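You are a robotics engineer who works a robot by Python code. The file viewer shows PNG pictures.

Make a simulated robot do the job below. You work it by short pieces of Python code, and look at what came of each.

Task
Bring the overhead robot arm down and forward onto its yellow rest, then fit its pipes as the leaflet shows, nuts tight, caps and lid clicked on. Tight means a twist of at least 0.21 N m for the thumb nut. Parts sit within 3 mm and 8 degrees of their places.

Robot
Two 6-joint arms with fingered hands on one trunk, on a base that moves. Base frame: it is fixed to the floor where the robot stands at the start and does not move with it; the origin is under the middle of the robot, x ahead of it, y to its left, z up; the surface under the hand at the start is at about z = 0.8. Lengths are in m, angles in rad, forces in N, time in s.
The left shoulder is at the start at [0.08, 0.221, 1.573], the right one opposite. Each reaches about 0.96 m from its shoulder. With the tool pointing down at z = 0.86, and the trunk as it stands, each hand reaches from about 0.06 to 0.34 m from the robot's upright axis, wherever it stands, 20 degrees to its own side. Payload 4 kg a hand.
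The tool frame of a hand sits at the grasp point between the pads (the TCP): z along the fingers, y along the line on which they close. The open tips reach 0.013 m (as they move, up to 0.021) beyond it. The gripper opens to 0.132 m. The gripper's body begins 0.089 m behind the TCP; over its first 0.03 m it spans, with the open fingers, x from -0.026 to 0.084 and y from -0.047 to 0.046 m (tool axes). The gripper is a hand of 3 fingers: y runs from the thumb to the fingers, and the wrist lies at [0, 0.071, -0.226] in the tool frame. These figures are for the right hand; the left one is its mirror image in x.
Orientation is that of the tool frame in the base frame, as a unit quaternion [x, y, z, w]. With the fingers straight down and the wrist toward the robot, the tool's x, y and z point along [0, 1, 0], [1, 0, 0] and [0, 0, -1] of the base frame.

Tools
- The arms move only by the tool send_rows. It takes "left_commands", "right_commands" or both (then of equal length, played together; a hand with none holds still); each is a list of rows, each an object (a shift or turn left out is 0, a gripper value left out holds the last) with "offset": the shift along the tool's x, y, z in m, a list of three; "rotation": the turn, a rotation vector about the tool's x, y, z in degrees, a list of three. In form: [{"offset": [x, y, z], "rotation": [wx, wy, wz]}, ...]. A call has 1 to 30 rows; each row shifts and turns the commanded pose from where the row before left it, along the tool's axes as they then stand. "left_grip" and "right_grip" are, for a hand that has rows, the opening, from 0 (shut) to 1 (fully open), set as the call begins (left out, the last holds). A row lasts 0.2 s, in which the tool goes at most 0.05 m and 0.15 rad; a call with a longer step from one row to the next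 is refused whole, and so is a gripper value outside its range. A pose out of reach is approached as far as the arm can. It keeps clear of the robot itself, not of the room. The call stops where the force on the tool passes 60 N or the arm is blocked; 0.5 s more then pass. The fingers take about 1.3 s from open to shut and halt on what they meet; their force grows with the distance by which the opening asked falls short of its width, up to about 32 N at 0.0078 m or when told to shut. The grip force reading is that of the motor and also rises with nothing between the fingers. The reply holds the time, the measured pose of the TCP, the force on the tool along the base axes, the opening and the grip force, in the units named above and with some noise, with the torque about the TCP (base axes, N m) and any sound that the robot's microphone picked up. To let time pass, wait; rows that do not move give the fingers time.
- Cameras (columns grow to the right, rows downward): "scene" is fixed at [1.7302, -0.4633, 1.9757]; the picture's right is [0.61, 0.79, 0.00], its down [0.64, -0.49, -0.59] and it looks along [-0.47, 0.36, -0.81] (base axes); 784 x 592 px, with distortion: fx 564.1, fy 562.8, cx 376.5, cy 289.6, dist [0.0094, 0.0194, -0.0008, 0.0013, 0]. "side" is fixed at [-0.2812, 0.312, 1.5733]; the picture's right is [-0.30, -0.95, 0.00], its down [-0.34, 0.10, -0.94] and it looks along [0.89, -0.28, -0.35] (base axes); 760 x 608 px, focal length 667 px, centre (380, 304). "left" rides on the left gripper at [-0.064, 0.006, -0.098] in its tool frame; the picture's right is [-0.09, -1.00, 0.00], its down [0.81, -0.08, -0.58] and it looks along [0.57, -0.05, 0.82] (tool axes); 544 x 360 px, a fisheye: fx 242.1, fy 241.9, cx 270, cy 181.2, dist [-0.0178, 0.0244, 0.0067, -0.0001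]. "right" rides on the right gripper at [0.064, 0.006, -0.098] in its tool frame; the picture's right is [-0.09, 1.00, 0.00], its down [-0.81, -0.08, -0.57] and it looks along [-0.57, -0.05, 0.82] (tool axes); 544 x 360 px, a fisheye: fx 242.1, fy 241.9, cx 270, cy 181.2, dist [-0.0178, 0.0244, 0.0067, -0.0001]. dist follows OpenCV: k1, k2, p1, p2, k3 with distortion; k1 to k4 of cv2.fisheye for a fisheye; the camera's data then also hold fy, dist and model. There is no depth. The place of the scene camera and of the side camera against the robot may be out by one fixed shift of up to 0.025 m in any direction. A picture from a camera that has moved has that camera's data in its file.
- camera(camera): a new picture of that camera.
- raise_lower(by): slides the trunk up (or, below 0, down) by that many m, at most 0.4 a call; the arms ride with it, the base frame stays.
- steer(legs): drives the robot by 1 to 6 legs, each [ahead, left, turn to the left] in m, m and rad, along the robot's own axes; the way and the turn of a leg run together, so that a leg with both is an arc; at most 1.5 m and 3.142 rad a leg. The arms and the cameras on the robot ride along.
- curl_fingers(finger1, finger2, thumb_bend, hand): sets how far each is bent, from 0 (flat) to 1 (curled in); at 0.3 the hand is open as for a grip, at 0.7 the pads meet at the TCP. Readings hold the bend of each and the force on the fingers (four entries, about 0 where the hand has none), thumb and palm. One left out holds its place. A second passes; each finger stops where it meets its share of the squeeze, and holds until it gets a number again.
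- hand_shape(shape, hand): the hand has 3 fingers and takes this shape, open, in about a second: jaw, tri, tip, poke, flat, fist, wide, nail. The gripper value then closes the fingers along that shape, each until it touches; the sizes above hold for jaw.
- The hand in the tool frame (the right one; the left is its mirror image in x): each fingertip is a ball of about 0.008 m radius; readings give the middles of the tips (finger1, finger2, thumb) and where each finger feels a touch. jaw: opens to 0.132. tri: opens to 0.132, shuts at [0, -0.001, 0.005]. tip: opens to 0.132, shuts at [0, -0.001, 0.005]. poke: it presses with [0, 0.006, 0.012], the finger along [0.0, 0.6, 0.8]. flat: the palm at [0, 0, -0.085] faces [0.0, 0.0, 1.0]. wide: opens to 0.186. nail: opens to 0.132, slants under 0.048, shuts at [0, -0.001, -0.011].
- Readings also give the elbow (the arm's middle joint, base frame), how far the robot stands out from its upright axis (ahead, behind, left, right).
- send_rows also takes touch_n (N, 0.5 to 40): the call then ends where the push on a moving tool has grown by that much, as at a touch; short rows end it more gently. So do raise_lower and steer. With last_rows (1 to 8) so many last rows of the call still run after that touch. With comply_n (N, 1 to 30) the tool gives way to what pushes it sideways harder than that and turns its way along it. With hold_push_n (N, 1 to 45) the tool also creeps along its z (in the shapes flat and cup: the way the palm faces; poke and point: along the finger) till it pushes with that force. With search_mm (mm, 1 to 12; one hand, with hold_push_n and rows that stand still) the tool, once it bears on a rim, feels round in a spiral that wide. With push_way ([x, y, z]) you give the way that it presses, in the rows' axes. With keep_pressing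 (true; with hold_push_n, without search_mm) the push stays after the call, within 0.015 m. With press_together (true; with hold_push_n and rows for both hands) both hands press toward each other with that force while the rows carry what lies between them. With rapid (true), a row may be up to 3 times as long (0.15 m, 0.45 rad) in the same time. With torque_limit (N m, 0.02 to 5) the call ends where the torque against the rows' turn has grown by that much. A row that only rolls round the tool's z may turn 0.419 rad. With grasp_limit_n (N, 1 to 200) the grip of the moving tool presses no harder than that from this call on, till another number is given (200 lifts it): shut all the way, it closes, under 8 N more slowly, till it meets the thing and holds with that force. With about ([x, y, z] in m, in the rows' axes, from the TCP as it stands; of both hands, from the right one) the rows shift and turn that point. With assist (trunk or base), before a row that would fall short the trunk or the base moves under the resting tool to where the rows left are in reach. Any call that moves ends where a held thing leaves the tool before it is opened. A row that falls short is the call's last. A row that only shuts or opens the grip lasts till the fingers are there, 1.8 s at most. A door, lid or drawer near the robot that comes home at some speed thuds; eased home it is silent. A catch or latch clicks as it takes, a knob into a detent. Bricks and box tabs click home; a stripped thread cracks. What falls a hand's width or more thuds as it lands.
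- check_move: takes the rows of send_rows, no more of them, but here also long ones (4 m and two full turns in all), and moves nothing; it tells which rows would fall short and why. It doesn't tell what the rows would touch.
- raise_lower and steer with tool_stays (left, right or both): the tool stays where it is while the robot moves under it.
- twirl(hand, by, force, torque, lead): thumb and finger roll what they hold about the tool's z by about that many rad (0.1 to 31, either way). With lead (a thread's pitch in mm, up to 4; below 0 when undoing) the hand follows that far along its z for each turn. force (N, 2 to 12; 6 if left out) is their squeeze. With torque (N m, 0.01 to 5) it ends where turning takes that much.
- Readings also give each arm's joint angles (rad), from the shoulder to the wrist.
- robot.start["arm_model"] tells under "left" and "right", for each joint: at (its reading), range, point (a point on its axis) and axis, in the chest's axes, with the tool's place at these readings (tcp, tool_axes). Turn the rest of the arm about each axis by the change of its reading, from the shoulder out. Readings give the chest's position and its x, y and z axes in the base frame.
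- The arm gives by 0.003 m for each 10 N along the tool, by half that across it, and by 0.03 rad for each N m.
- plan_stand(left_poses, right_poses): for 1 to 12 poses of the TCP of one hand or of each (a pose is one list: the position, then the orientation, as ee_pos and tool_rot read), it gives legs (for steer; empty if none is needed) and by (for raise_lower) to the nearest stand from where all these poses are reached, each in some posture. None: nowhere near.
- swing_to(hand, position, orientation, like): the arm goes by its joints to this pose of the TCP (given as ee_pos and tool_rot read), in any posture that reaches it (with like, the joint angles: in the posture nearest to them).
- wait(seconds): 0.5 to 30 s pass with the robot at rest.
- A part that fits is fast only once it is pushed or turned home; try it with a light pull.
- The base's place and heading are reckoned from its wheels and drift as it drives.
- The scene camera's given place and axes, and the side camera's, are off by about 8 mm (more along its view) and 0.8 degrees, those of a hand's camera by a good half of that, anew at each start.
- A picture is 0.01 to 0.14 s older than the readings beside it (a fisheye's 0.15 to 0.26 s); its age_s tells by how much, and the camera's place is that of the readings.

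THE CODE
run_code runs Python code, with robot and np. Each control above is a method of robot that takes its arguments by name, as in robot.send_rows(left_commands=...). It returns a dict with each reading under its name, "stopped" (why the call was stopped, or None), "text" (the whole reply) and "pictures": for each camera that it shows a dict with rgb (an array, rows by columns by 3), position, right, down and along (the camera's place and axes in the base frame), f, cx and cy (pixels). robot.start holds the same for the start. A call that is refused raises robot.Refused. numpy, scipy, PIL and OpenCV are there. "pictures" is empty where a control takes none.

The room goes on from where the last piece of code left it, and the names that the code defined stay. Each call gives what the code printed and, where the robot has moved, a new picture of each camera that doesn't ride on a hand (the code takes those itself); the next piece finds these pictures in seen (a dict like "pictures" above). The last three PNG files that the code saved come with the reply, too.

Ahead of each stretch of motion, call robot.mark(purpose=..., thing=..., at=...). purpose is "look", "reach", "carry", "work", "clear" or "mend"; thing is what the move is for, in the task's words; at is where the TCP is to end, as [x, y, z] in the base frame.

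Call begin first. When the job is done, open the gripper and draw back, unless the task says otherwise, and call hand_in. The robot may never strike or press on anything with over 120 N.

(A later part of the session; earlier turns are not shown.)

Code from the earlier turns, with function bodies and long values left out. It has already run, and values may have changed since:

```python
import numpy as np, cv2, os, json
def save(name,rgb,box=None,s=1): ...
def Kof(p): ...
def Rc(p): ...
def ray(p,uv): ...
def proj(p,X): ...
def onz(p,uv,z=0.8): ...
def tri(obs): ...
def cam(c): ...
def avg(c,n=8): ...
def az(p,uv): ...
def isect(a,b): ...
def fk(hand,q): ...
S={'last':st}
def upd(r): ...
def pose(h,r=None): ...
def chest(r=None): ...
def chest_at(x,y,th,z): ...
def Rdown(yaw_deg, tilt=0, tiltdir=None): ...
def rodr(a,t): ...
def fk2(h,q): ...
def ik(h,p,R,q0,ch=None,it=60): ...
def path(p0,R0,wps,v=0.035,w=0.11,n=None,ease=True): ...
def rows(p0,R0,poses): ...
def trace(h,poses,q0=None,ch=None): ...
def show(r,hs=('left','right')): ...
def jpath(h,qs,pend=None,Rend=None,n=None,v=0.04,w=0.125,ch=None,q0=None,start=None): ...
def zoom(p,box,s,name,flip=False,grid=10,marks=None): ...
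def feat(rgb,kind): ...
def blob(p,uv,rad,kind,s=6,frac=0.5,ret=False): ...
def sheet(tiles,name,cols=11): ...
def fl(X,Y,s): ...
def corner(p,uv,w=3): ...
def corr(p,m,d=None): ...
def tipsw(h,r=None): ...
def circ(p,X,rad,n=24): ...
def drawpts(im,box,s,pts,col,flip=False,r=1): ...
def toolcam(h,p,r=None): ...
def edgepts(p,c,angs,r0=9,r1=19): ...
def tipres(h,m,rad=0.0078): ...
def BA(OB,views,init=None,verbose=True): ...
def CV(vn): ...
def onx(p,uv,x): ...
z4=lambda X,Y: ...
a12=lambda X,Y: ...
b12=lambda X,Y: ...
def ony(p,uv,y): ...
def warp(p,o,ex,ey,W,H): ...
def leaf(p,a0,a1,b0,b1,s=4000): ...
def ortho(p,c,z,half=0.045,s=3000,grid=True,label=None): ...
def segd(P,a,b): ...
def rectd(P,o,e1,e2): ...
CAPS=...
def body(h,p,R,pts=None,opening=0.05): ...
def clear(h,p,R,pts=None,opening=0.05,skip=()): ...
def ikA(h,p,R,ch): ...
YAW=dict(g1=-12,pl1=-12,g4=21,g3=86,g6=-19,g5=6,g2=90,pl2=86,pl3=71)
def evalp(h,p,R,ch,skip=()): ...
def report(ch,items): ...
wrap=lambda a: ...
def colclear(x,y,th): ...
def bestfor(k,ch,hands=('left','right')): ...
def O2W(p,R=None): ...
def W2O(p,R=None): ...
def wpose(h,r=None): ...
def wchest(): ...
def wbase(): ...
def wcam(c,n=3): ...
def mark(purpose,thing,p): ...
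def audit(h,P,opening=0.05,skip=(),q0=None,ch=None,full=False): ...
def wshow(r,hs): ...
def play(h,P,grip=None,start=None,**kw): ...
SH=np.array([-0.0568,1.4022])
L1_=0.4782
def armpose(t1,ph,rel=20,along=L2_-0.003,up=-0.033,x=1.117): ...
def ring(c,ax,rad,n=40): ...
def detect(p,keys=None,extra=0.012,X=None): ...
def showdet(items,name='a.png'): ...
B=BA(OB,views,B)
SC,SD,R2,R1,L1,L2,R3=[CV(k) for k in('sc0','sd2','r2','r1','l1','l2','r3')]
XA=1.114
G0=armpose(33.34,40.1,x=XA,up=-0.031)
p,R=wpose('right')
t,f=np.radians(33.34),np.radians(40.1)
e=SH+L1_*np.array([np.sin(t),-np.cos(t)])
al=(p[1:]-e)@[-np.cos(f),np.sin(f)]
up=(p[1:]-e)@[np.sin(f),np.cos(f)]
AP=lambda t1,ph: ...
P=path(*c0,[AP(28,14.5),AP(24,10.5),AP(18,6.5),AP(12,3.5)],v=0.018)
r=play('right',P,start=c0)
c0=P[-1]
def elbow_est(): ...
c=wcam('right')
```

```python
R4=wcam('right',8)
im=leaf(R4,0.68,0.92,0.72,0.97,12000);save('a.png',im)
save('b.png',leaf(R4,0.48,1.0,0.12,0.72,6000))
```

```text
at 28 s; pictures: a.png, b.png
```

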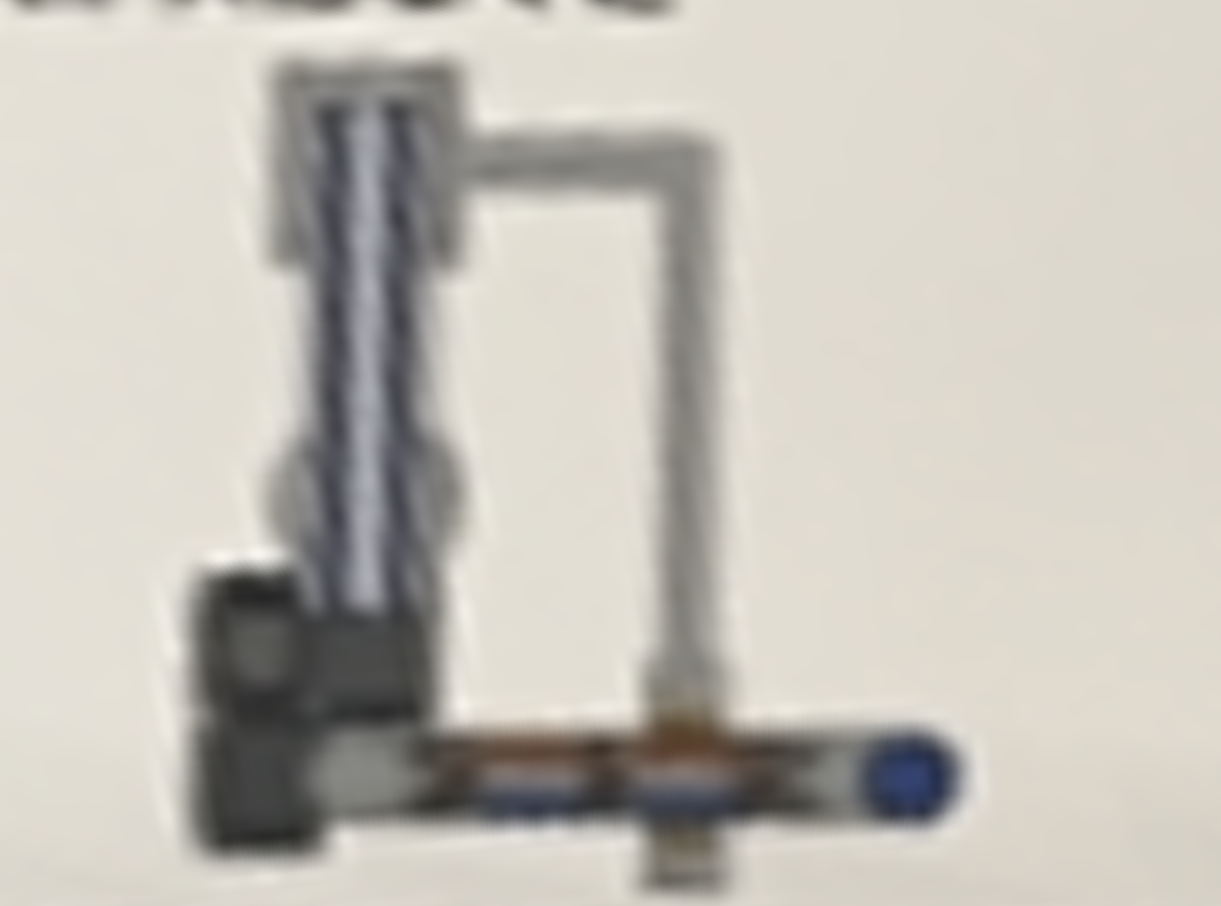

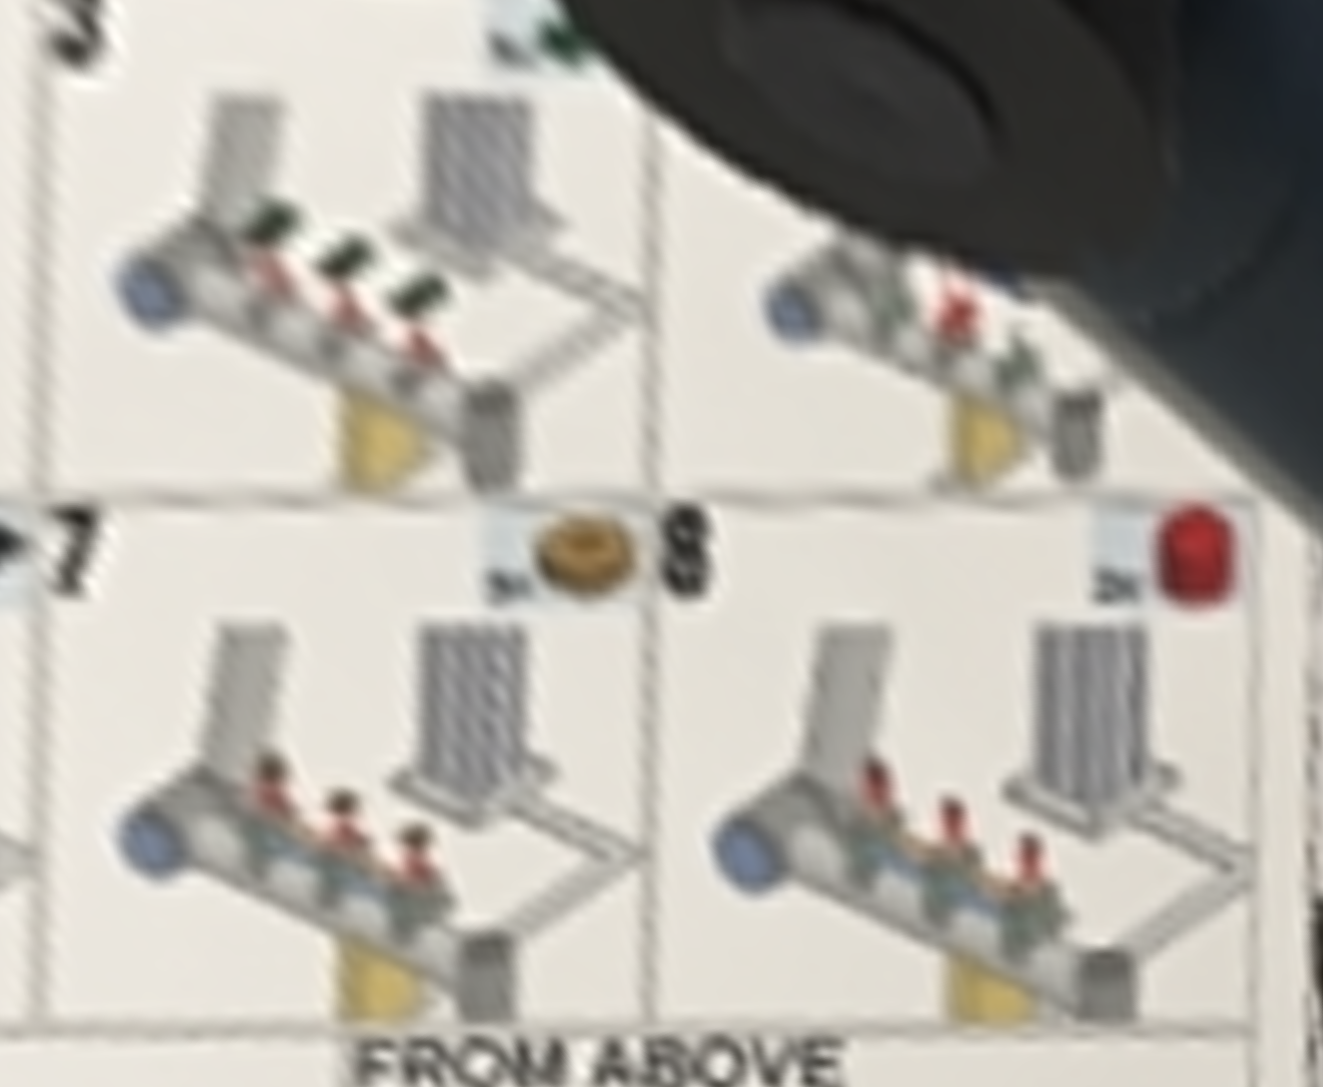

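```python
P=path(*c0,[AP(10,2.8),AP(7.8,2.2)],v=0.004,ease=False)
r=play('right',P,start=c0,touch_n=7);print(P[-1][0],r['right_fingertips'])
S['t1']=9;print(elbow_est());print(r['text'][-300:])
```

```text
t 30.6 stopped: None base [ 0.8907 -1.0195  1.5696] chest z 1.5728
right p [ 1.1132 -0.4133  0.9228] z [-0.001  0.93  -0.368] yaw -180.0 F [0.6, 15.2, 5.2] M [0.02, 0.05, -0.01] w 0.0517 g 31.8 ff [15.0, 15.8, 0.0, 0.0, 31.7, 0.1] q [-0.215, -0.024, 0.0, 1.124, -1.578, -0.89, 0.134]
   right_touch : [[0.0121, 0.031, 0.0039], [-0.0112, 0.0297, 0.0032], [0.0005, -0.0268, 0.003]]
[ 1.1152 -0.4201  0.916 ] [[0.0113, 0.0359, 0.0046], [-0.0115, 0.034, 0.0048], [-0.0002, -0.0321, 0.0036]]
(array([1.0773, 0.0147, 0.9287]), np.float64(8.586426618838198), np.float64(0.47888331998078326))
bout the tool's z of: [4.363, -1.222]
trunk travel left (down, up): [-0.825, 0.015]
robot x, y, heading: [0.8956, -1.0133, 1.584]
stands out: [0.625, 0.29, 0.307, 0.306]
chest position: [0.8942, -1.0047, 1.5728]
chest axes: [[-0.0123, 0.9999, -0.0034], [-0.9999, -0.0123, 0.0001], [0.0, 0.0034, 1.0]]
at 31 s; pictures: scene, side
```

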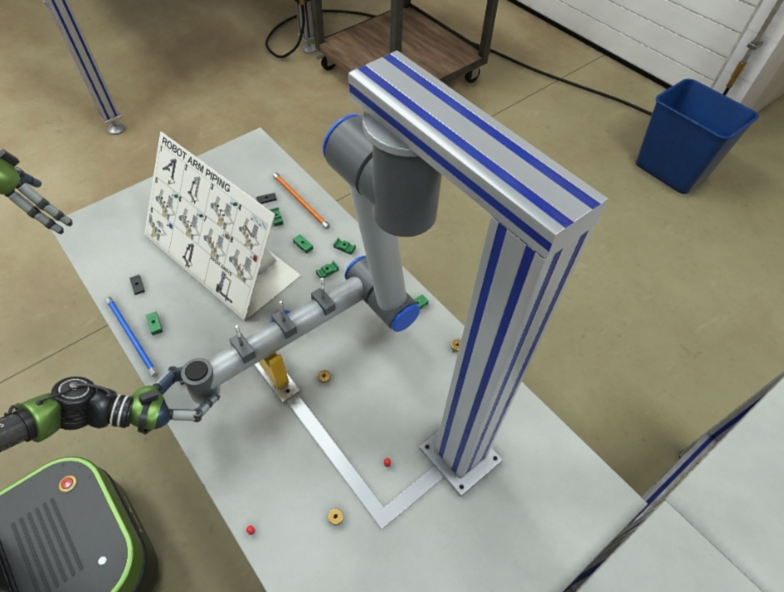

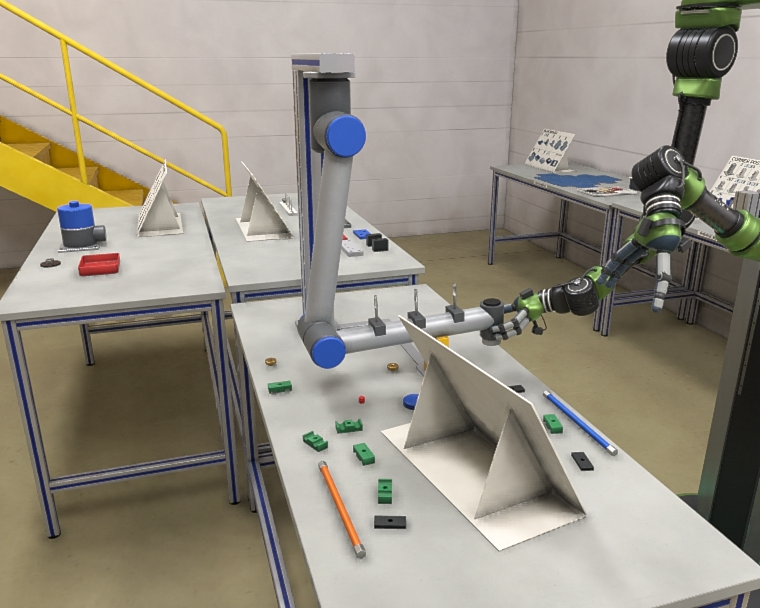

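```python
R5=wcam('right',8);s5=wcam('scene',4);d5=wcam('side',4)
ims=[]
for P_ in (R4,R5):
    im=leaf(P_,0.68,0.92,0.72,0.97,12000);ims.append(im);g=im.astype(float).mean(2)
    def edges(y0,y1,x0,x1,f=None):
        row=(g if f is None else f)[y0:y1].mean(0);d=np.gradient(cv2.GaussianBlur(row[None],(0,0),3)[0]);a=np.abs(d)
        return [(x,round(d[x],1)) for x in range(x0,x1) if a[x]>0.8 and a[x]>=a[x-8:x+9].max()]
    print('base plate',edges(80,110,200,560));print('beam',edges(320,400,250,500));print('flange',edges(480,510,230,520));print('strap',edges(250,600,600,780))
    print('elbow',edges(815,835,130,400));print('forearm',edges(770,795,380,1020));print('restplate',edges(850,880,600,780))
    f=im[...,2].astype(float)-im[...,0];print('blue',edges(765,800,840,1000,f),edges(800,815,400,850,f))
save('a.png',np.vstack([i[500:] for i in ims]))
zoom(s5,(170,270,350,400),7,'b.png');zoom(d5,(300,270,520,380),6,'c.png')
```

```text
base plate [(271, np.float64(-3.3)), (356, np.float64(1.0)), (383, np.float64(-1.2)), (464, np.float64(3.6))]
beam [(315, np.float64(-4.3)), (351, np.float64(4.3)), (382, np.float64(-4.3)), (416, np.float64(3.7))]
flange [(267, np.float64(-2.8)), (320, np.float64(-3.6)), (347, np.float64(4.2)), (383, np.float64(-5.0)), (408, np.float64(3.3)), (464, np.float64(3.9))]
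strap [(661, np.float64(-3.2)), (718, np.float64(2.4))]
elbow [(193, np.float64(-4.8)), (324, np.float64(3.9))]
forearm [(411, np.float64(-1.4)), (430, np.float64(-1.6)), (477, np.float64(1.5)), (585, np.float64(-1.7)), (626, np.float64(1.6)), (737, np.float64(-1.2)), (794, np.float64(1.5)), (814, np.float64(1.3)), (858, np.float64(-2.7)), (928, np.float64(-1.3)), (958, np.float64(5.8)), (989, np.float64(-1.0))]
restplate [(641, np.float64(-3.7)), (729, np.float64(2.8))]
blue [(869, np.float64(1.3)), (885, np.float64(1.2)), (941, np.float64(-1.5)), (958, np.float64(-1.3))] []
base plate [(241, np.float64(-3.1)), (320, np.float64(1.1)), (437, np.float64(3.3))]
beam [(287, np.float64(-4.4)), (325, np.float64(4.0)), (356, np.float64(-4.4)), (389, np.float64(3.6))]
flange [(240, np.float64(-2.6)), (294, np.float64(-3.4)), (321, np.float64(4.2)), (360, np.float64(-4.2)), (386, np.float64(3.1)), (437, np.float64(3.2))]
strap [(635, np.float64(-3.1)), (692, np.float64(2.4))]
elbow [(164, np.float64(-4.5)), (300, np.float64(3.4)), (326, np.float64(-0.8)), (380, np.float64(-1.6))]
forearm [(389, np.float64(-1.6)), (457, np.float64(1.4)), (558, np.float64(-1.5)), (612, np.float64(1.4)), (712, np.float64(-1.3)), (774, np.float64(1.2)), (798, np.float64(1.4)), (835, np.float64(-2.1)), (899, np.float64(-1.0)), (937, np.float64(5.9))]
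restplate [(621, np.float64(-3.9)), (706, np.float64(2.8))]
blue [(853, np.float64(1.3)), (912, np.float64(-1.2)), (929, np.float64(-1.4)), (947, np.float64(-0.9))] []
at 31 s; pictures: a.png, b.png, c.png
```

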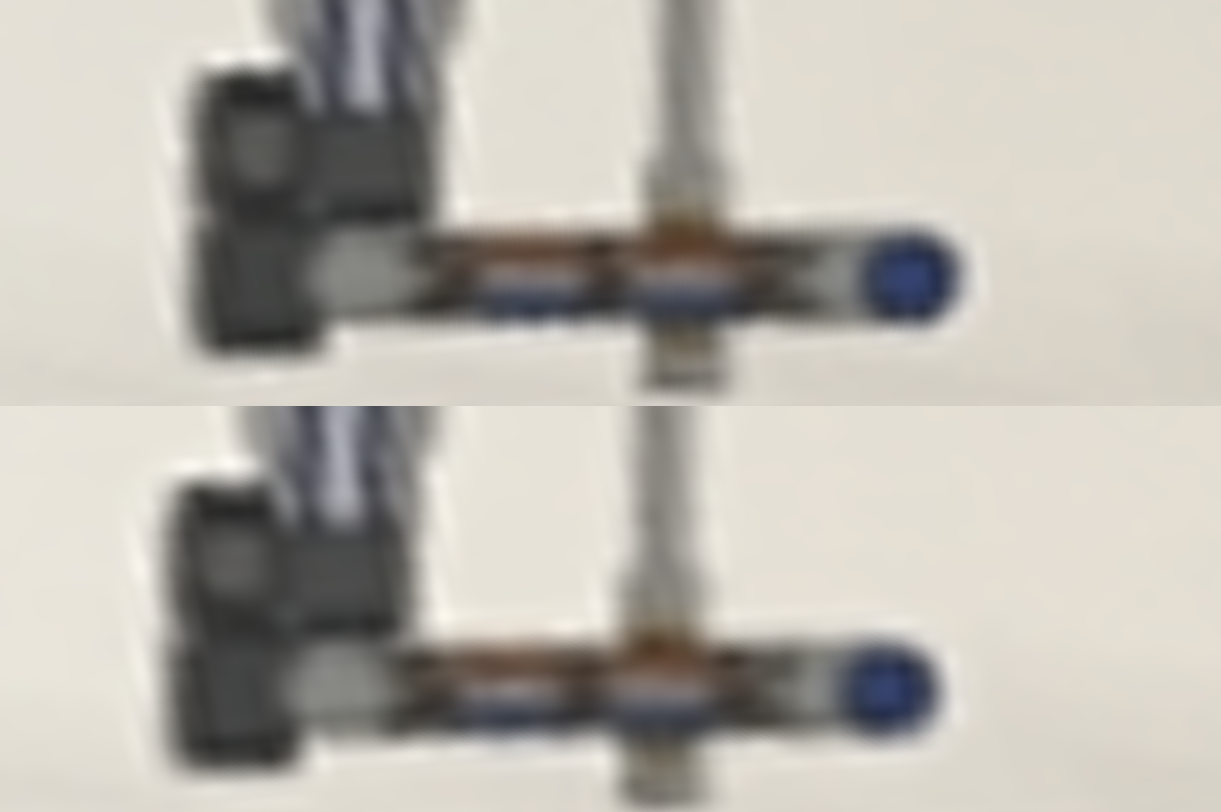

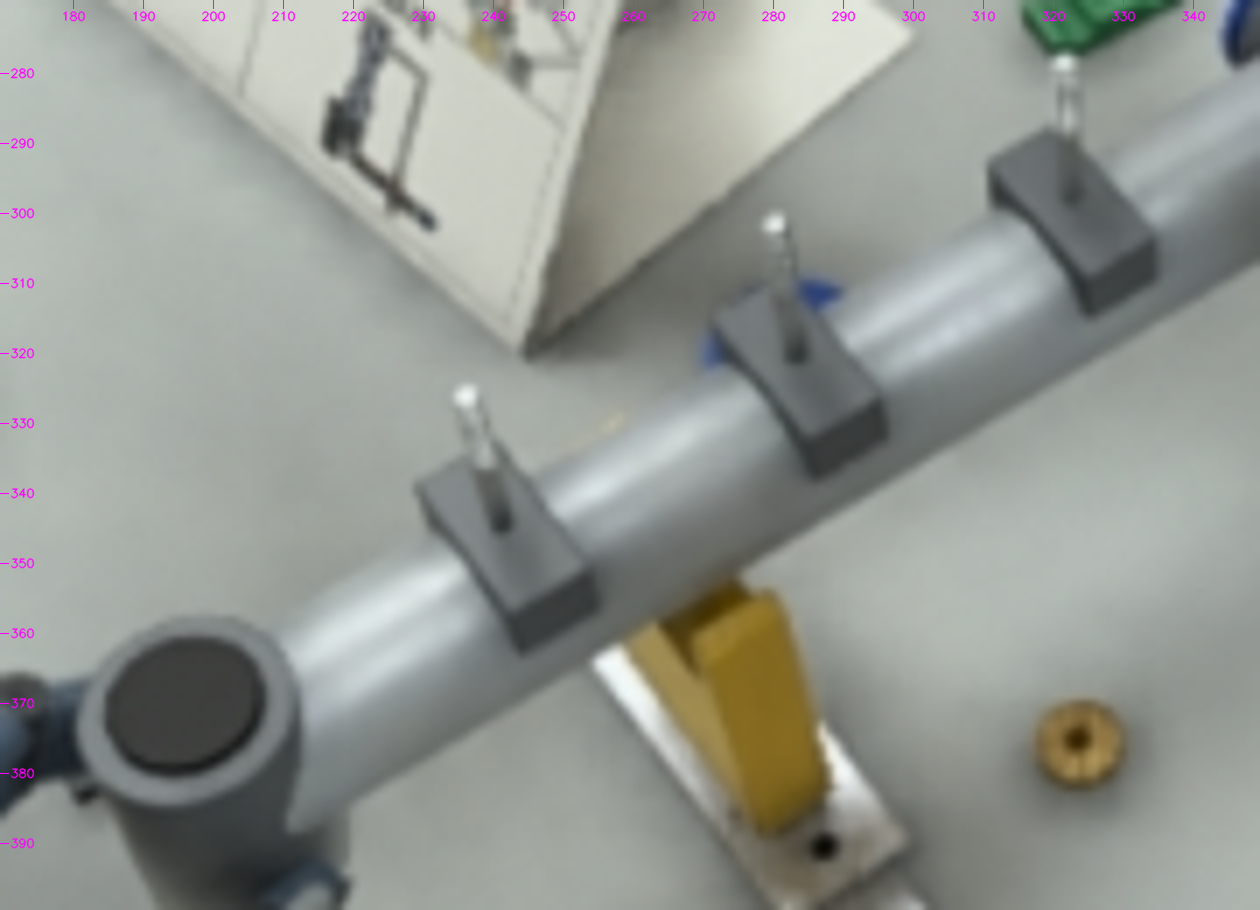

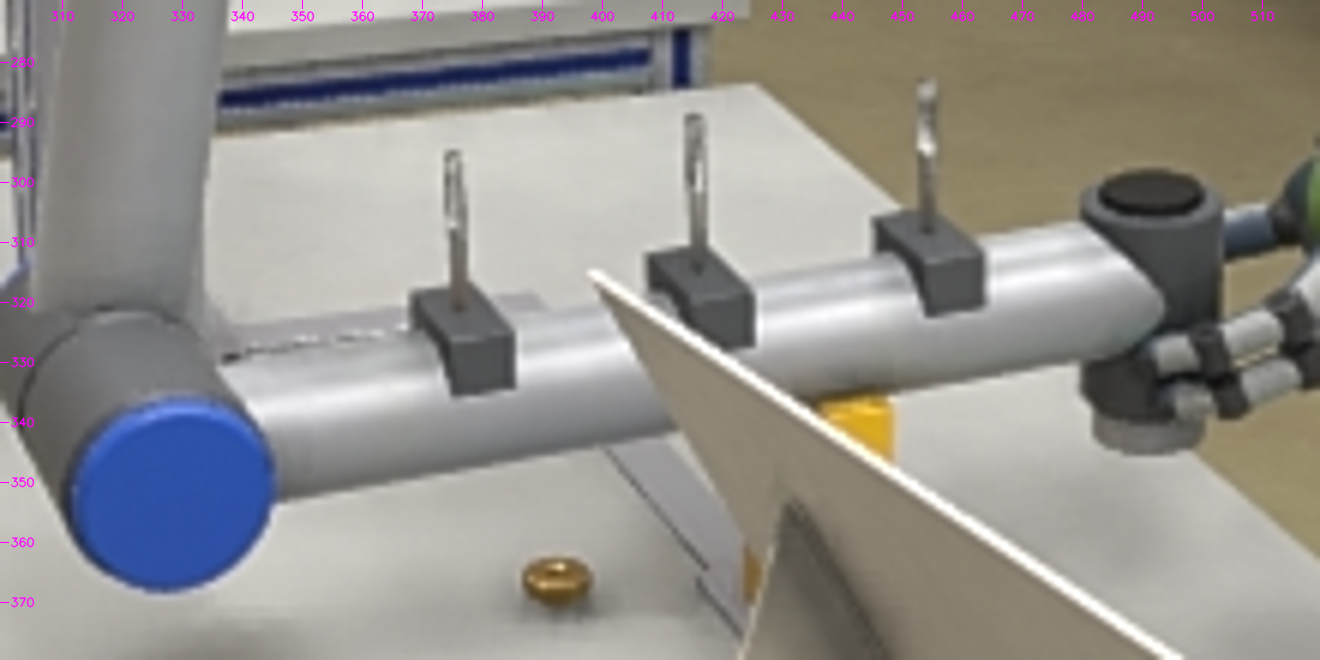

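```python
zb=lambda X,Y:(170+(X+.5)/7-.5,270+(Y+.5)/7-.5)
zc=lambda X,Y:(300+(X+.5)/6-.5,270+(Y+.5)/6-.5)
for n,a,b in [('s1top',(1063,63),(453,152)),('s2top',(774,223),(694,117)),('s3top',(465,397),(927,81)),('s1base',(1073,200),(460,308)),('s2base',(797,358),(699,268)),('s3base',(502,523),(929,232)),('boss',(185,705),(1151,190)),('earR',(745,612),(857,402))]:
    print(n,tri([(s5,zb(*a)),(d5,zc(*b))]))
print('earR',tri([(SC,a12(490,472)),(R2,b12(1065,240))]), 'rest bolts',onz(s5,zb(824,846),.811))
for uv in [(439,679),(678,654)]: print(onz(R4,fl(*uv,2),.811))
print(onz(s5,[zb(1140,0)],0.8))
print('strap', onz(SC,[(381.5,527),(381.7,507.5),(290,403),(299.5,397),(436,467),(445,477)],0.805))
```

```text
s1top (array([ 1.1157, -0.1089,  1.0407]), [0.0007, 0.0007])
s2top (array([ 1.1143, -0.2085,  1.045 ]), [0.0007, 0.0007])
s3top (array([ 1.1141, -0.3085,  1.0499]), [0.0006, 0.0006])
s1base (array([ 1.1171, -0.1125,  0.974 ]), [0.0003, 0.0003])
s2base (array([ 1.1164, -0.2128,  0.9794]), [0.0006, 0.0006])
s3base (array([ 1.1143, -0.3121,  0.9842]), [0.0007, 0.0007])
boss (array([ 1.1149, -0.4124,  0.9911]), [0.0006, 0.0006])
earR (array([ 1.1327, -0.2733,  0.9058]), [0.0168, 0.0168])
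earR (array([ 1.1542, -0.2653,  0.9268]), [0.0002, 0.0002]) rest bolts [ 1.1753 -0.2672  0.811 ]
[ 1.0556 -0.2735  0.811 ]
[ 1.1729 -0.2733  0.811 ]
[0.9497 0.0182 0.8   ]
strap [[ 1.5342 -0.2801  0.805 ]
 [ 1.5056 -0.2568  0.805 ]
 [ 1.202  -0.2783  0.805 ]
 [ 1.2029 -0.2535  0.805 ]
 [ 1.5117 -0.117   0.805 ]
 [ 1.5387 -0.1162  0.805 ]]
at 31 s; pictures: none, as the robot has not moved
```

```python
c0=P[-1]
P=path(*c0,[AP(7.55,1.4),AP(7.55,-2.2)],v=0.003,ease=False)
r=play('right',P,start=c0,touch_n=8);print(P[-1][0],r['right_fingertips'])
print(elbow_est())
d5=wcam('side',4);zoom(d5,(300,270,520,380),6,'c.png')
```

```text
t 33.4 stopped: stopped in row 11 (right hand): the force on the tool changed by as much as was asked; the commanded pose now lies on the row's line, as far along as the tool got base [ 0.8907 -1.0198  1.5696] chest z 1.5713
right p [ 1.1138 -0.4142  0.9022] z [-0.004  0.949 -0.314] yaw -179.8 F [1.2, 2.9, 0.0] M [-0.09, -0.05, 0.09] w 0.0515 g 31.6 ff [16.3, 17.0, 0.0, 0.1, 34.2, 0.0] q [-0.213, 0.038, 0.0, 0.927, -1.738, -0.908, 0.377]
   right_touch : [[0.0125, 0.0305, 0.0042], [-0.0111, 0.0295, 0.0044], [-0.0001, -0.0255, 0.0017]]
   stopped in row 11 (right hand) : the force on the tool changed by as much as was asked; the commanded pose now lies on the row's line, as far along as the tool got
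[ 1.1152 -0.4199  0.8829] [[0.0113, 0.0359, 0.0046], [-0.0126, 0.0353, 0.0057], [0.0009, -0.0325, 0.0031]]
(array([1.0773, 0.0127, 0.9285]), np.float64(8.347411506798341), np.float64(0.47880029495914644))
at 33 s; pictures: scene, side, c.png
```

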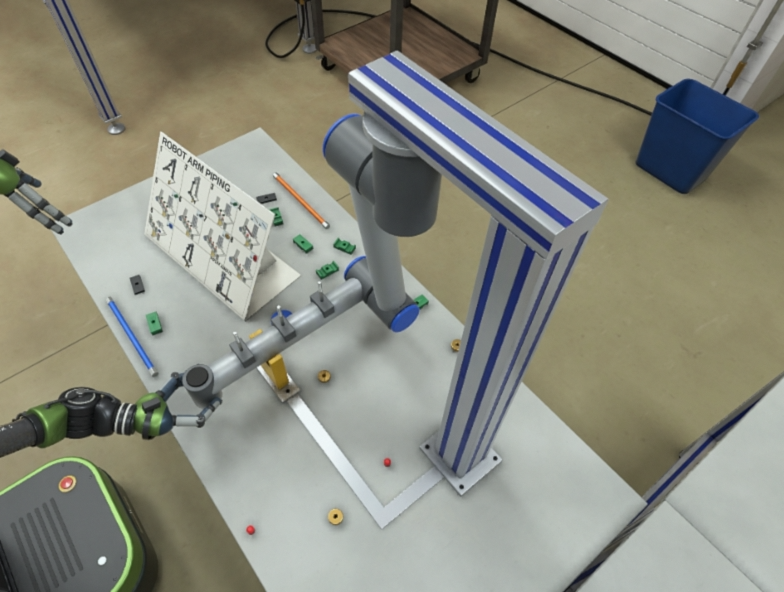

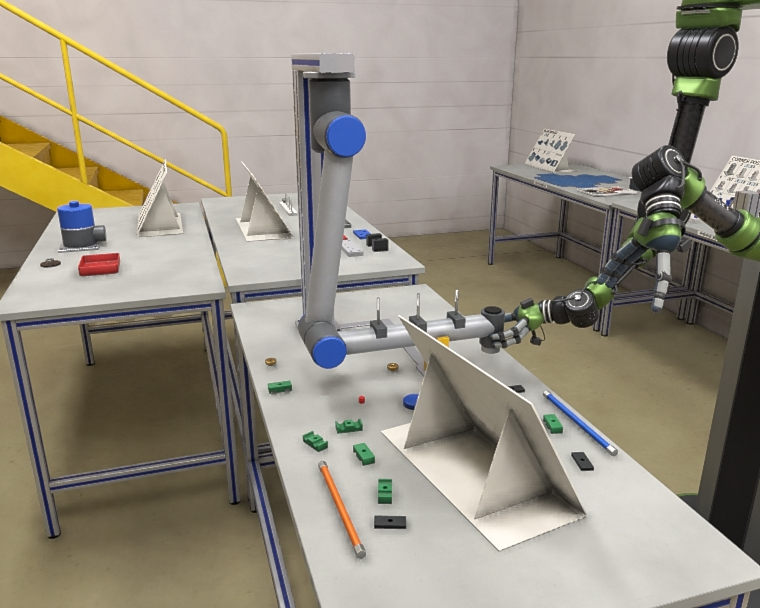

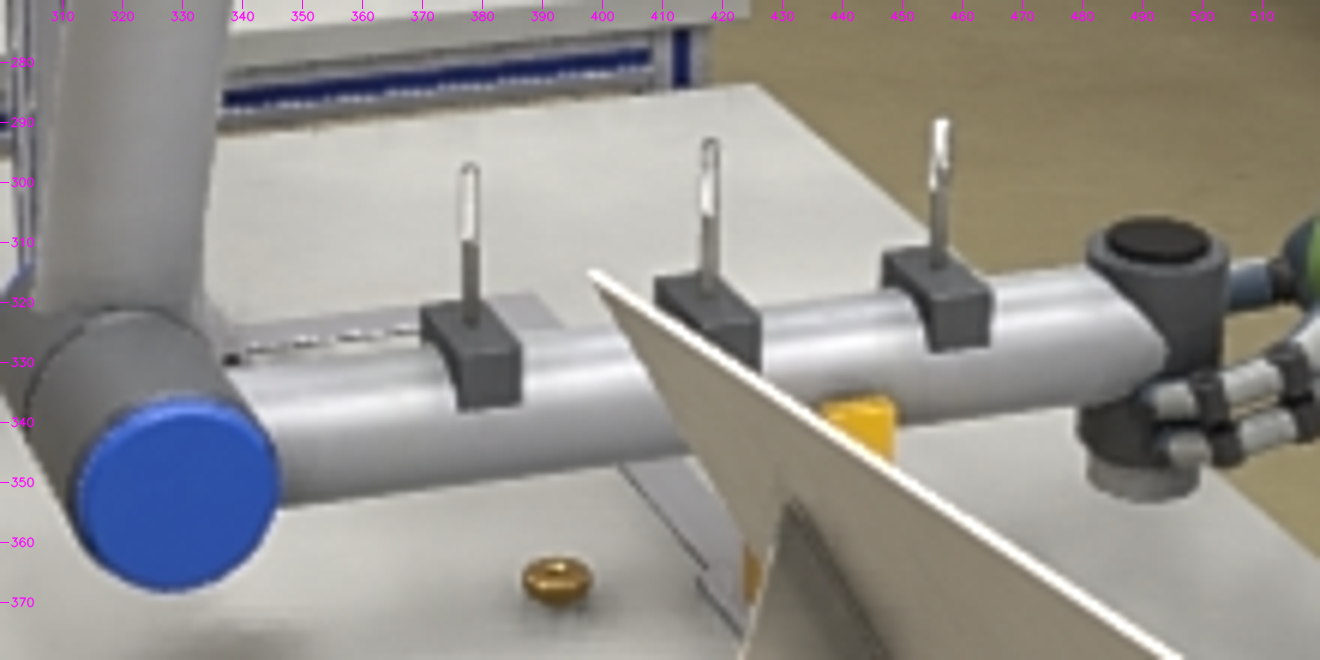

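```python
s5=wcam('scene',6);d5=wcam('side',6)
zoom(s5,(170,270,350,400),7,'b.png')
for n,b in [('s1top',(470,164)),('s2top',(711,140)),('s3top',(941,120)),('s1base',(471,324)),('s2base',(710,296)),('s3base',(938,269)),('boss',(1158,238))]:
    print(n,onx(d5,zc(*b),1.1148))
```

```text
s1top [ 1.1148 -0.1162  1.0351]
s2top [ 1.1148 -0.2168  1.0343]
s3top [ 1.1148 -0.3164  1.0322]
s1base [ 1.1148 -0.1166  0.9675]
s2base [ 1.1148 -0.2178  0.9672]
s3base [ 1.1148 -0.3179  0.9671]
boss [ 1.1148 -0.4177  0.9692]
at 33 s; pictures: b.png
```

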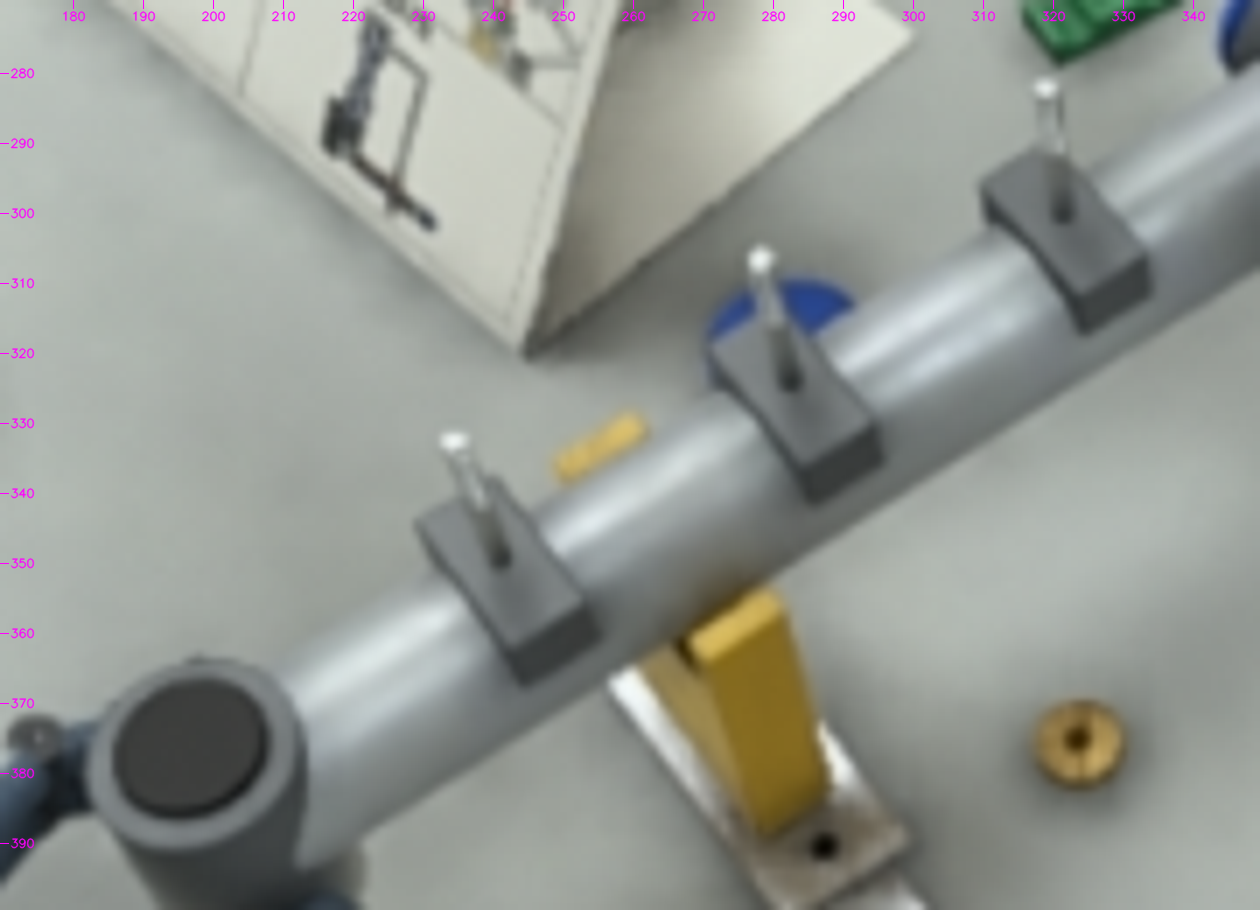

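```python
STUD=[np.array([1.115,-0.117-0.1*i,1.033]) for i in range(3)];PADZ=0.967
CAPS.update({'upper':((1.198,-0.057,1.402),(1.198,0.013,0.929),.032),'elbow':((1.105,0.013,.929),(1.22,0.013,.929),.046),'fore':((1.115,0.013,.929),(1.115,-0.417,.929),.029),'wr':((1.115,-0.417,.88),(1.115,-0.417,.945),.033)})
for i in range(3): CAPS['s%d'%(i+1)]=((1.115,STUD[i][1],.95),(1.115,STUD[i][1],1.031),.004)
b=wbase()
ims=[]
for z in (0.26,0.1):
    im=ortho(s5,(b[0],b[1]+0.1),z,(0.35,0.25),1000,grid=False)
    for dx in (-0.25,0.25): cv2.line(im,(int(350+dx*1000),0),(int(350+dx*1000),500),(255,0,255),1)
    for dy in (0.29,): cv2.line(im,(0,int(250-(dy-0.1)*1000)),(700,int(250-(dy-0.1)*1000)),(255,0,255),1)
    ims.append(im)
save('a.png',np.hstack(ims))
def yback(th,mg=0.035,a=0.29,w=0.26,rc=0.1):
    return 0.168+mg+(a-rc)*abs(np.sin(th))+(w-rc)*abs(np.cos(th))+rc
SK=('s1','s2','s3','fore')
def fam(h,p,yaws,ch,sk=(),op=0.05):
    out=[]
    for y in yaws:
        for q,mg,pts in ikA(h,np.array(p),Rdown(y),ch):
            if q[5]>0: continue
            c=clear(h,np.array(p),Rdown(y),pts,op,sk);out.append((round(float(min(c[0]*10,mg)),2),y,round(q[6],1)))
    return sorted(out,reverse=True)
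res=[]
for mode in('across','along'):
  for th in (0,-15,-30,-45,-60,-90):
    y=yback(np.radians(th))
    for x in np.arange(0.6,1.31,0.05):
        for z in (1.36,1.42,1.48,1.54):
            ch=chest_at(x,y,np.radians(th),z);off=90 if mode=='across' else 0;d={}
            ok=True
            for i in (2,0,1):
                A=[fam('right',[1.115,STUD[i][1],zz],[off,off-180],ch,SK) for zz in(0.975,1.06)]
                c=[(min(a[0],b_[0]),a[1],a[2]) for a in A[0] for b_ in A[1] if a[1]==b_[1]]
                if not c or max(c)[0]<0.05: ok=False;break
                d['s%d'%(i+1)]=max(c)
            if not ok: continue
            for k in('g3','g4','g6','g5'):
                f=fam('right',[*B['X'][k][:2],0.815],[wrap(YAW[k]+off),wrap(YAW[k]+off+180)],ch);d[k]=f[0] if f else (-1,)
            res.append((min(v[0] for v in d.values()),mode,th,round(x,2),round(y,3),z,d))
res.sort(key=lambda a:-a[0])
for mode in('across','along'):
    for a in [a for a in res if a[1]==mode][:6]: print(str(a).replace('np.float64',''))
```

```text
(0.38, 'along', -15, (0.8), (0.507), 1.54, {'s3': (0.39, -180, (1.7)), 's1': (0.42, -180, (2.1)), 's2': (0.38, -180, (1.9)), 'g3': (0.67, 86, (-2.2)), 'g4': (0.5, -159, (1.2)), 'g6': (0.38, -19, (-1.3)), 'g5': (0.52, 6, (-1.3))})
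(0.28, 'along', -15, (0.8), (0.507), 1.48, {'s3': (0.39, -180, (1.9)), 's1': (0.28, -180, (2.2)), 's2': (0.34, -180, (2.0)), 'g3': (0.67, 86, (-2.3)), 'g4': (0.37, -159, (1.3)), 'g6': (0.38, -19, (-1.4)), 'g5': (0.38, 6, (-1.4))})
(0.27, 'along', -15, (0.75), (0.507), 1.48, {'s3': (0.39, -180, (1.9)), 's1': (0.35, -180, (2.2)), 's2': (0.38, -180, (2.1)), 'g3': (0.67, 86, (-2.1)), 'g4': (0.5, -159, (1.5)), 'g6': (0.29, -19, (-1.3)), 'g5': (0.27, 6, (-1.2))})
(0.25, 'along', 0, (0.7), (0.463), 1.48, {'s3': (0.39, -180, (1.9)), 's1': (0.33, -180, (2.3)), 's2': (0.37, -180, (2.1)), 'g3': (0.67, 86, (-2.1)), 'g4': (0.53, -159, (1.4)), 'g6': (0.25, -19, (-1.3)), 'g5': (0.27, 6, (-1.2))})
(0.25, 'along', 0, (0.7), (0.463), 1.54, {'s3': (0.39, -180, (1.8)), 's1': (0.46, -180, (2.2)), 's2': (0.38, -180, (2.0)), 'g3': (0.67, 86, (-2.0)), 'g4': (0.62, -159, (1.3)), 'g6': (0.25, -19, (-1.2)), 'g5': (0.41, 6, (-1.1))})
(0.25, 'along', -15, (0.65), (0.507), 1.36, {'s3': (0.39, -180, (2.0)), 's1': (0.25, -180, (2.5)), 's2': (0.36, -180, (2.3)), 'g3': (0.54, 86, (-2.2)), 'g4': (0.43, -159, (2.0)), 'g6': (0.36, 161, (1.9)), 'g5': (0.25, -174, (1.9))})
at 33 s; pictures: a.png
```

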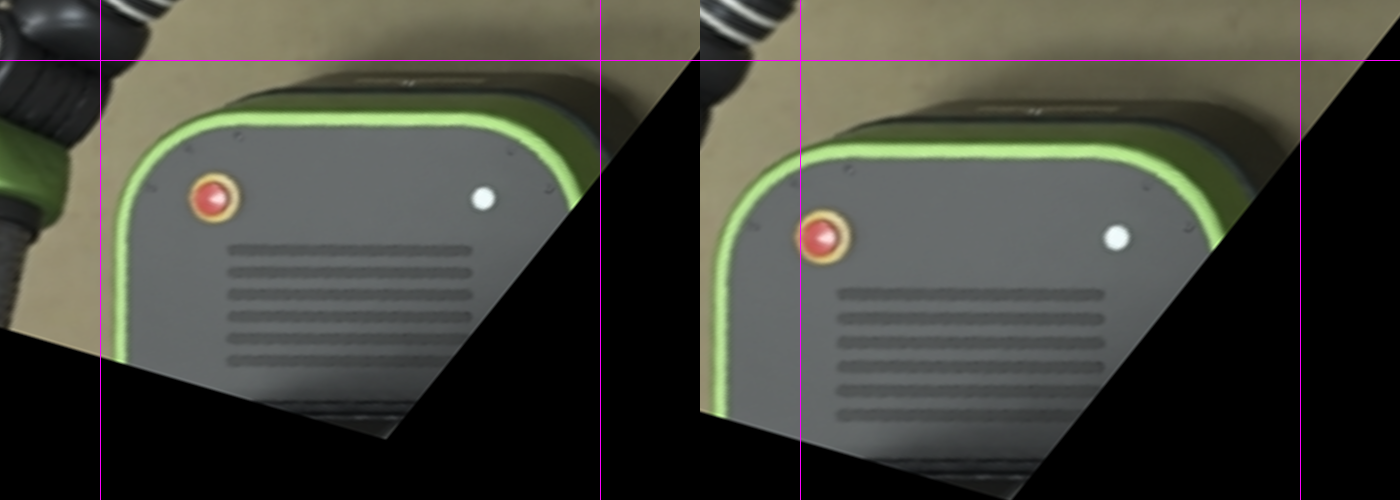

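```python
yb=lambda th:yback(np.radians(th),0.035,0.257,0.25,0.11)
def one(h,p,yaw,ch,sk=(),op=0.06):
    f=fam(h,p,[yaw],ch,sk,op);return f[0] if f else (-1,yaw,0)
res=[]
for th in (0,-10,-20,-30,-45,-60,-75,-90):
    y=yb(th)
    for x in np.arange(0.6,1.31,0.05):
        for z in (1.36,1.42,1.48,1.54,1.58):
            ch=chest_at(x,y,np.radians(th),z);d={}
            for i in (2,0,1):
                d['s%d'%(i+1)]=min(one('right',[1.115,STUD[i][1],zz],180,ch,SK) for zz in(0.975,1.06))
                if d['s%d'%(i+1)][0]<0.05: break
            else:
                for k,ys in dict(g3=(86,-94),g4=(-159,),g6=(161,),g5=(-174,),pl3=(161,-19)).items(): d[k]=max(one('right',[*B['X'][k][:2],0.815],yy,ch) for yy in ys)
                d['or']=max(one('right',[xx,0.085,0.815],yy,ch,op=0.02) for yy in(90,-90) for xx in(0.73,))
                res.append((min(v[0] for v in d.values()),th,round(x,2),round(y,3),z,d))
res.sort(key=lambda a:-a[0])
for a in res[:12]: print(str(a).replace('np.float64',''))
```

```text
(0.24, -30, (0.8), (0.508), 1.48, {'s3': (0.39, 180, (1.8)), 's1': (0.37, 180, (2.4)), 's2': (0.38, 180, (2.1)), 'g3': (0.67, 86, (-2.1)), 'g4': (0.52, -159, (1.5)), 'g6': (0.36, 161, (1.4)), 'g5': (0.25, -174, (1.4)), 'pl3': (0.45, -19, (-1.5)), 'or': (0.24, 90, (2.8))})
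(0.24, -45, (0.95), (0.516), 1.48, {'s3': (0.39, 180, (1.8)), 's1': (0.25, 180, (2.2)), 's2': (0.32, 180, (2.1)), 'g3': (0.51, 86, (-2.5)), 'g4': (0.26, -159, (1.2)), 'g6': (0.28, 161, (1.3)), 'g5': (0.24, -174, (1.2)), 'pl3': (0.59, -19, (-1.6)), 'or': (0.4, 90, (2.2))})
(0.21, -30, (0.85), (0.508), 1.48, {'s3': (0.39, 180, (1.9)), 's1': (0.3, 180, (2.3)), 's2': (0.36, 180, (2.2)), 'g3': (0.67, 86, (-2.3)), 'g4': (0.39, -159, (1.3)), 'g6': (0.21, 161, (1.3)), 'g5': (0.25, -174, (1.3)), 'pl3': (0.41, -19, (-1.6)), 'or': (0.24, 90, (2.3))})
(0.2, -20, (0.7), (0.495), 1.42, {'s3': (0.39, 180, (2.0)), 's1': (0.32, 180, (2.5)), 's2': (0.38, 180, (2.2)), 'g3': (0.67, 86, (-2.1)), 'g4': (0.55, -159, (1.8)), 'g6': (0.37, 161, (1.7)), 'g5': (0.25, -174, (1.7)), 'pl3': (0.2, -19, (-1.4)), 'or': (0.26, 90, (-2.7))})
(0.19, -10, (0.65), (0.476), 1.42, {'s3': (0.39, 180, (2.1)), 's1': (0.32, 180, (2.5)), 's2': (0.38, 180, (2.3)), 'g3': (0.67, 86, (-2.0)), 'g4': (0.54, -159, (1.9)), 'g6': (0.22, 161, (1.7)), 'g5': (0.25, -174, (1.7)), 'pl3': (0.19, -19, (-1.4)), 'or': (0.36, 90, (-2.6))})
(0.19, -20, (0.65), (0.495), 1.36, {'s3': (0.39, 180, (2.1)), 's1': (0.28, 180, (2.6)), 's2': (0.38, 180, (2.3)), 'g3': (0.51, 86, (-2.1)), 'g4': (0.45, -159, (2.0)), 'g6': (0.38, 161, (1.9)), 'g5': (0.25, -174, (2.0)), 'pl3': (0.19, 161, (1.7)), 'or': (0.2, 90, (-2.4))})
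(0.19, -30, (0.8), (0.508), 1.42, {'s3': (0.39, 180, (2.0)), 's1': (0.24, 180, (2.4)), 's2': (0.32, 180, (2.3)), 'g3': (0.62, 86, (-2.2)), 'g4': (0.39, -159, (1.6)), 'g6': (0.29, 161, (1.5)), 'g5': (0.25, -174, (1.5)), 'pl3': (0.32, -19, (-1.6)), 'or': (0.19, 90, (2.8))})
(0.19, -45, (0.9), (0.516), 1.42, {'s3': (0.39, 180, (1.9)), 's1': (0.19, 180, (2.4)), 's2': (0.28, 180, (2.2)), 'g3': (0.6, 86, (-2.4)), 'g4': (0.25, -159, (1.5)), 'g6': (0.22, 161, (1.5)), 'g5': (0.21, -174, (1.5)), 'pl3': (0.38, -19, (-1.7)), 'or': (0.43, 90, (2.6))})
(0.18, -20, (0.75), (0.495), 1.48, {'s3': (0.39, 180, (1.9)), 's1': (0.38, 180, (2.4)), 's2': (0.38, 180, (2.1)), 'g3': (0.67, 86, (-2.1)), 'g4': (0.57, -159, (1.5)), 'g6': (0.19, 161, (1.4)), 'g5': (0.25, -174, (1.5)), 'pl3': (0.41, -19, (-1.4)), 'or': (0.18, 90, (2.8))})
(0.17, -30, (0.85), (0.508), 1.42, {'s3': (0.38, 180, (2.1)), 's1': (0.17, 180, (2.4)), 's2': (0.24, 180, (2.3)), 'g3': (0.56, 86, (-2.4)), 'g4': (0.26, -159, (1.4)), 'g6': (0.19, 161, (1.4)), 'g5': (0.19, -174, (1.4)), 'pl3': (0.4, -19, (-1.7)), 'or': (0.24, 90, (2.4))})
(0.14, -20, (0.75), (0.495), 1.42, {'s3': (0.39, 180, (2.0)), 's1': (0.24, 180, (2.5)), 's2': (0.32, 180, (2.3)), 'g3': (0.61, 86, (-2.2)), 'g4': (0.44, -159, (1.6)), 'g6': (0.19, 161, (1.5)), 'g5': (0.25, -174, (1.6)), 'pl3': (0.31, -19, (-1.6)), 'or': (0.14, 90, (2.9))})
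(0.14, -45, (1.0), (0.516), 1.48, {'s3': (0.39, 180, (1.7)), 's1': (0.18, 180, (2.2)), 's2': (0.25, 180, (2.1)), 'g3': (0.26, 86, (-2.7)), 'g4': (0.14, -159, (1.0)), 'g6': (0.23, 161, (1.2)), 'g5': (0.16, -174, (1.1)), 'pl3': (0.47, -19, (-1.7)), 'or': (0.22, 90, (2.1))})
at 33 s; pictures: none, as the robot has not moved
```

```python
R0_,L0_=CV('r0'),CV('l0')
ims=[ortho(p,(0.822,-0.488),0.809,(0.17,0.02),4000) for p in (SC,R0_,SD)]+[ortho(p,(0.68,0.085),0.809,(0.17,0.02),4000) for p in (s5,L0_,R3,d5)]
save('a.png',np.vstack(ims))
```

```text
at 33 s; pictures: a.png
```

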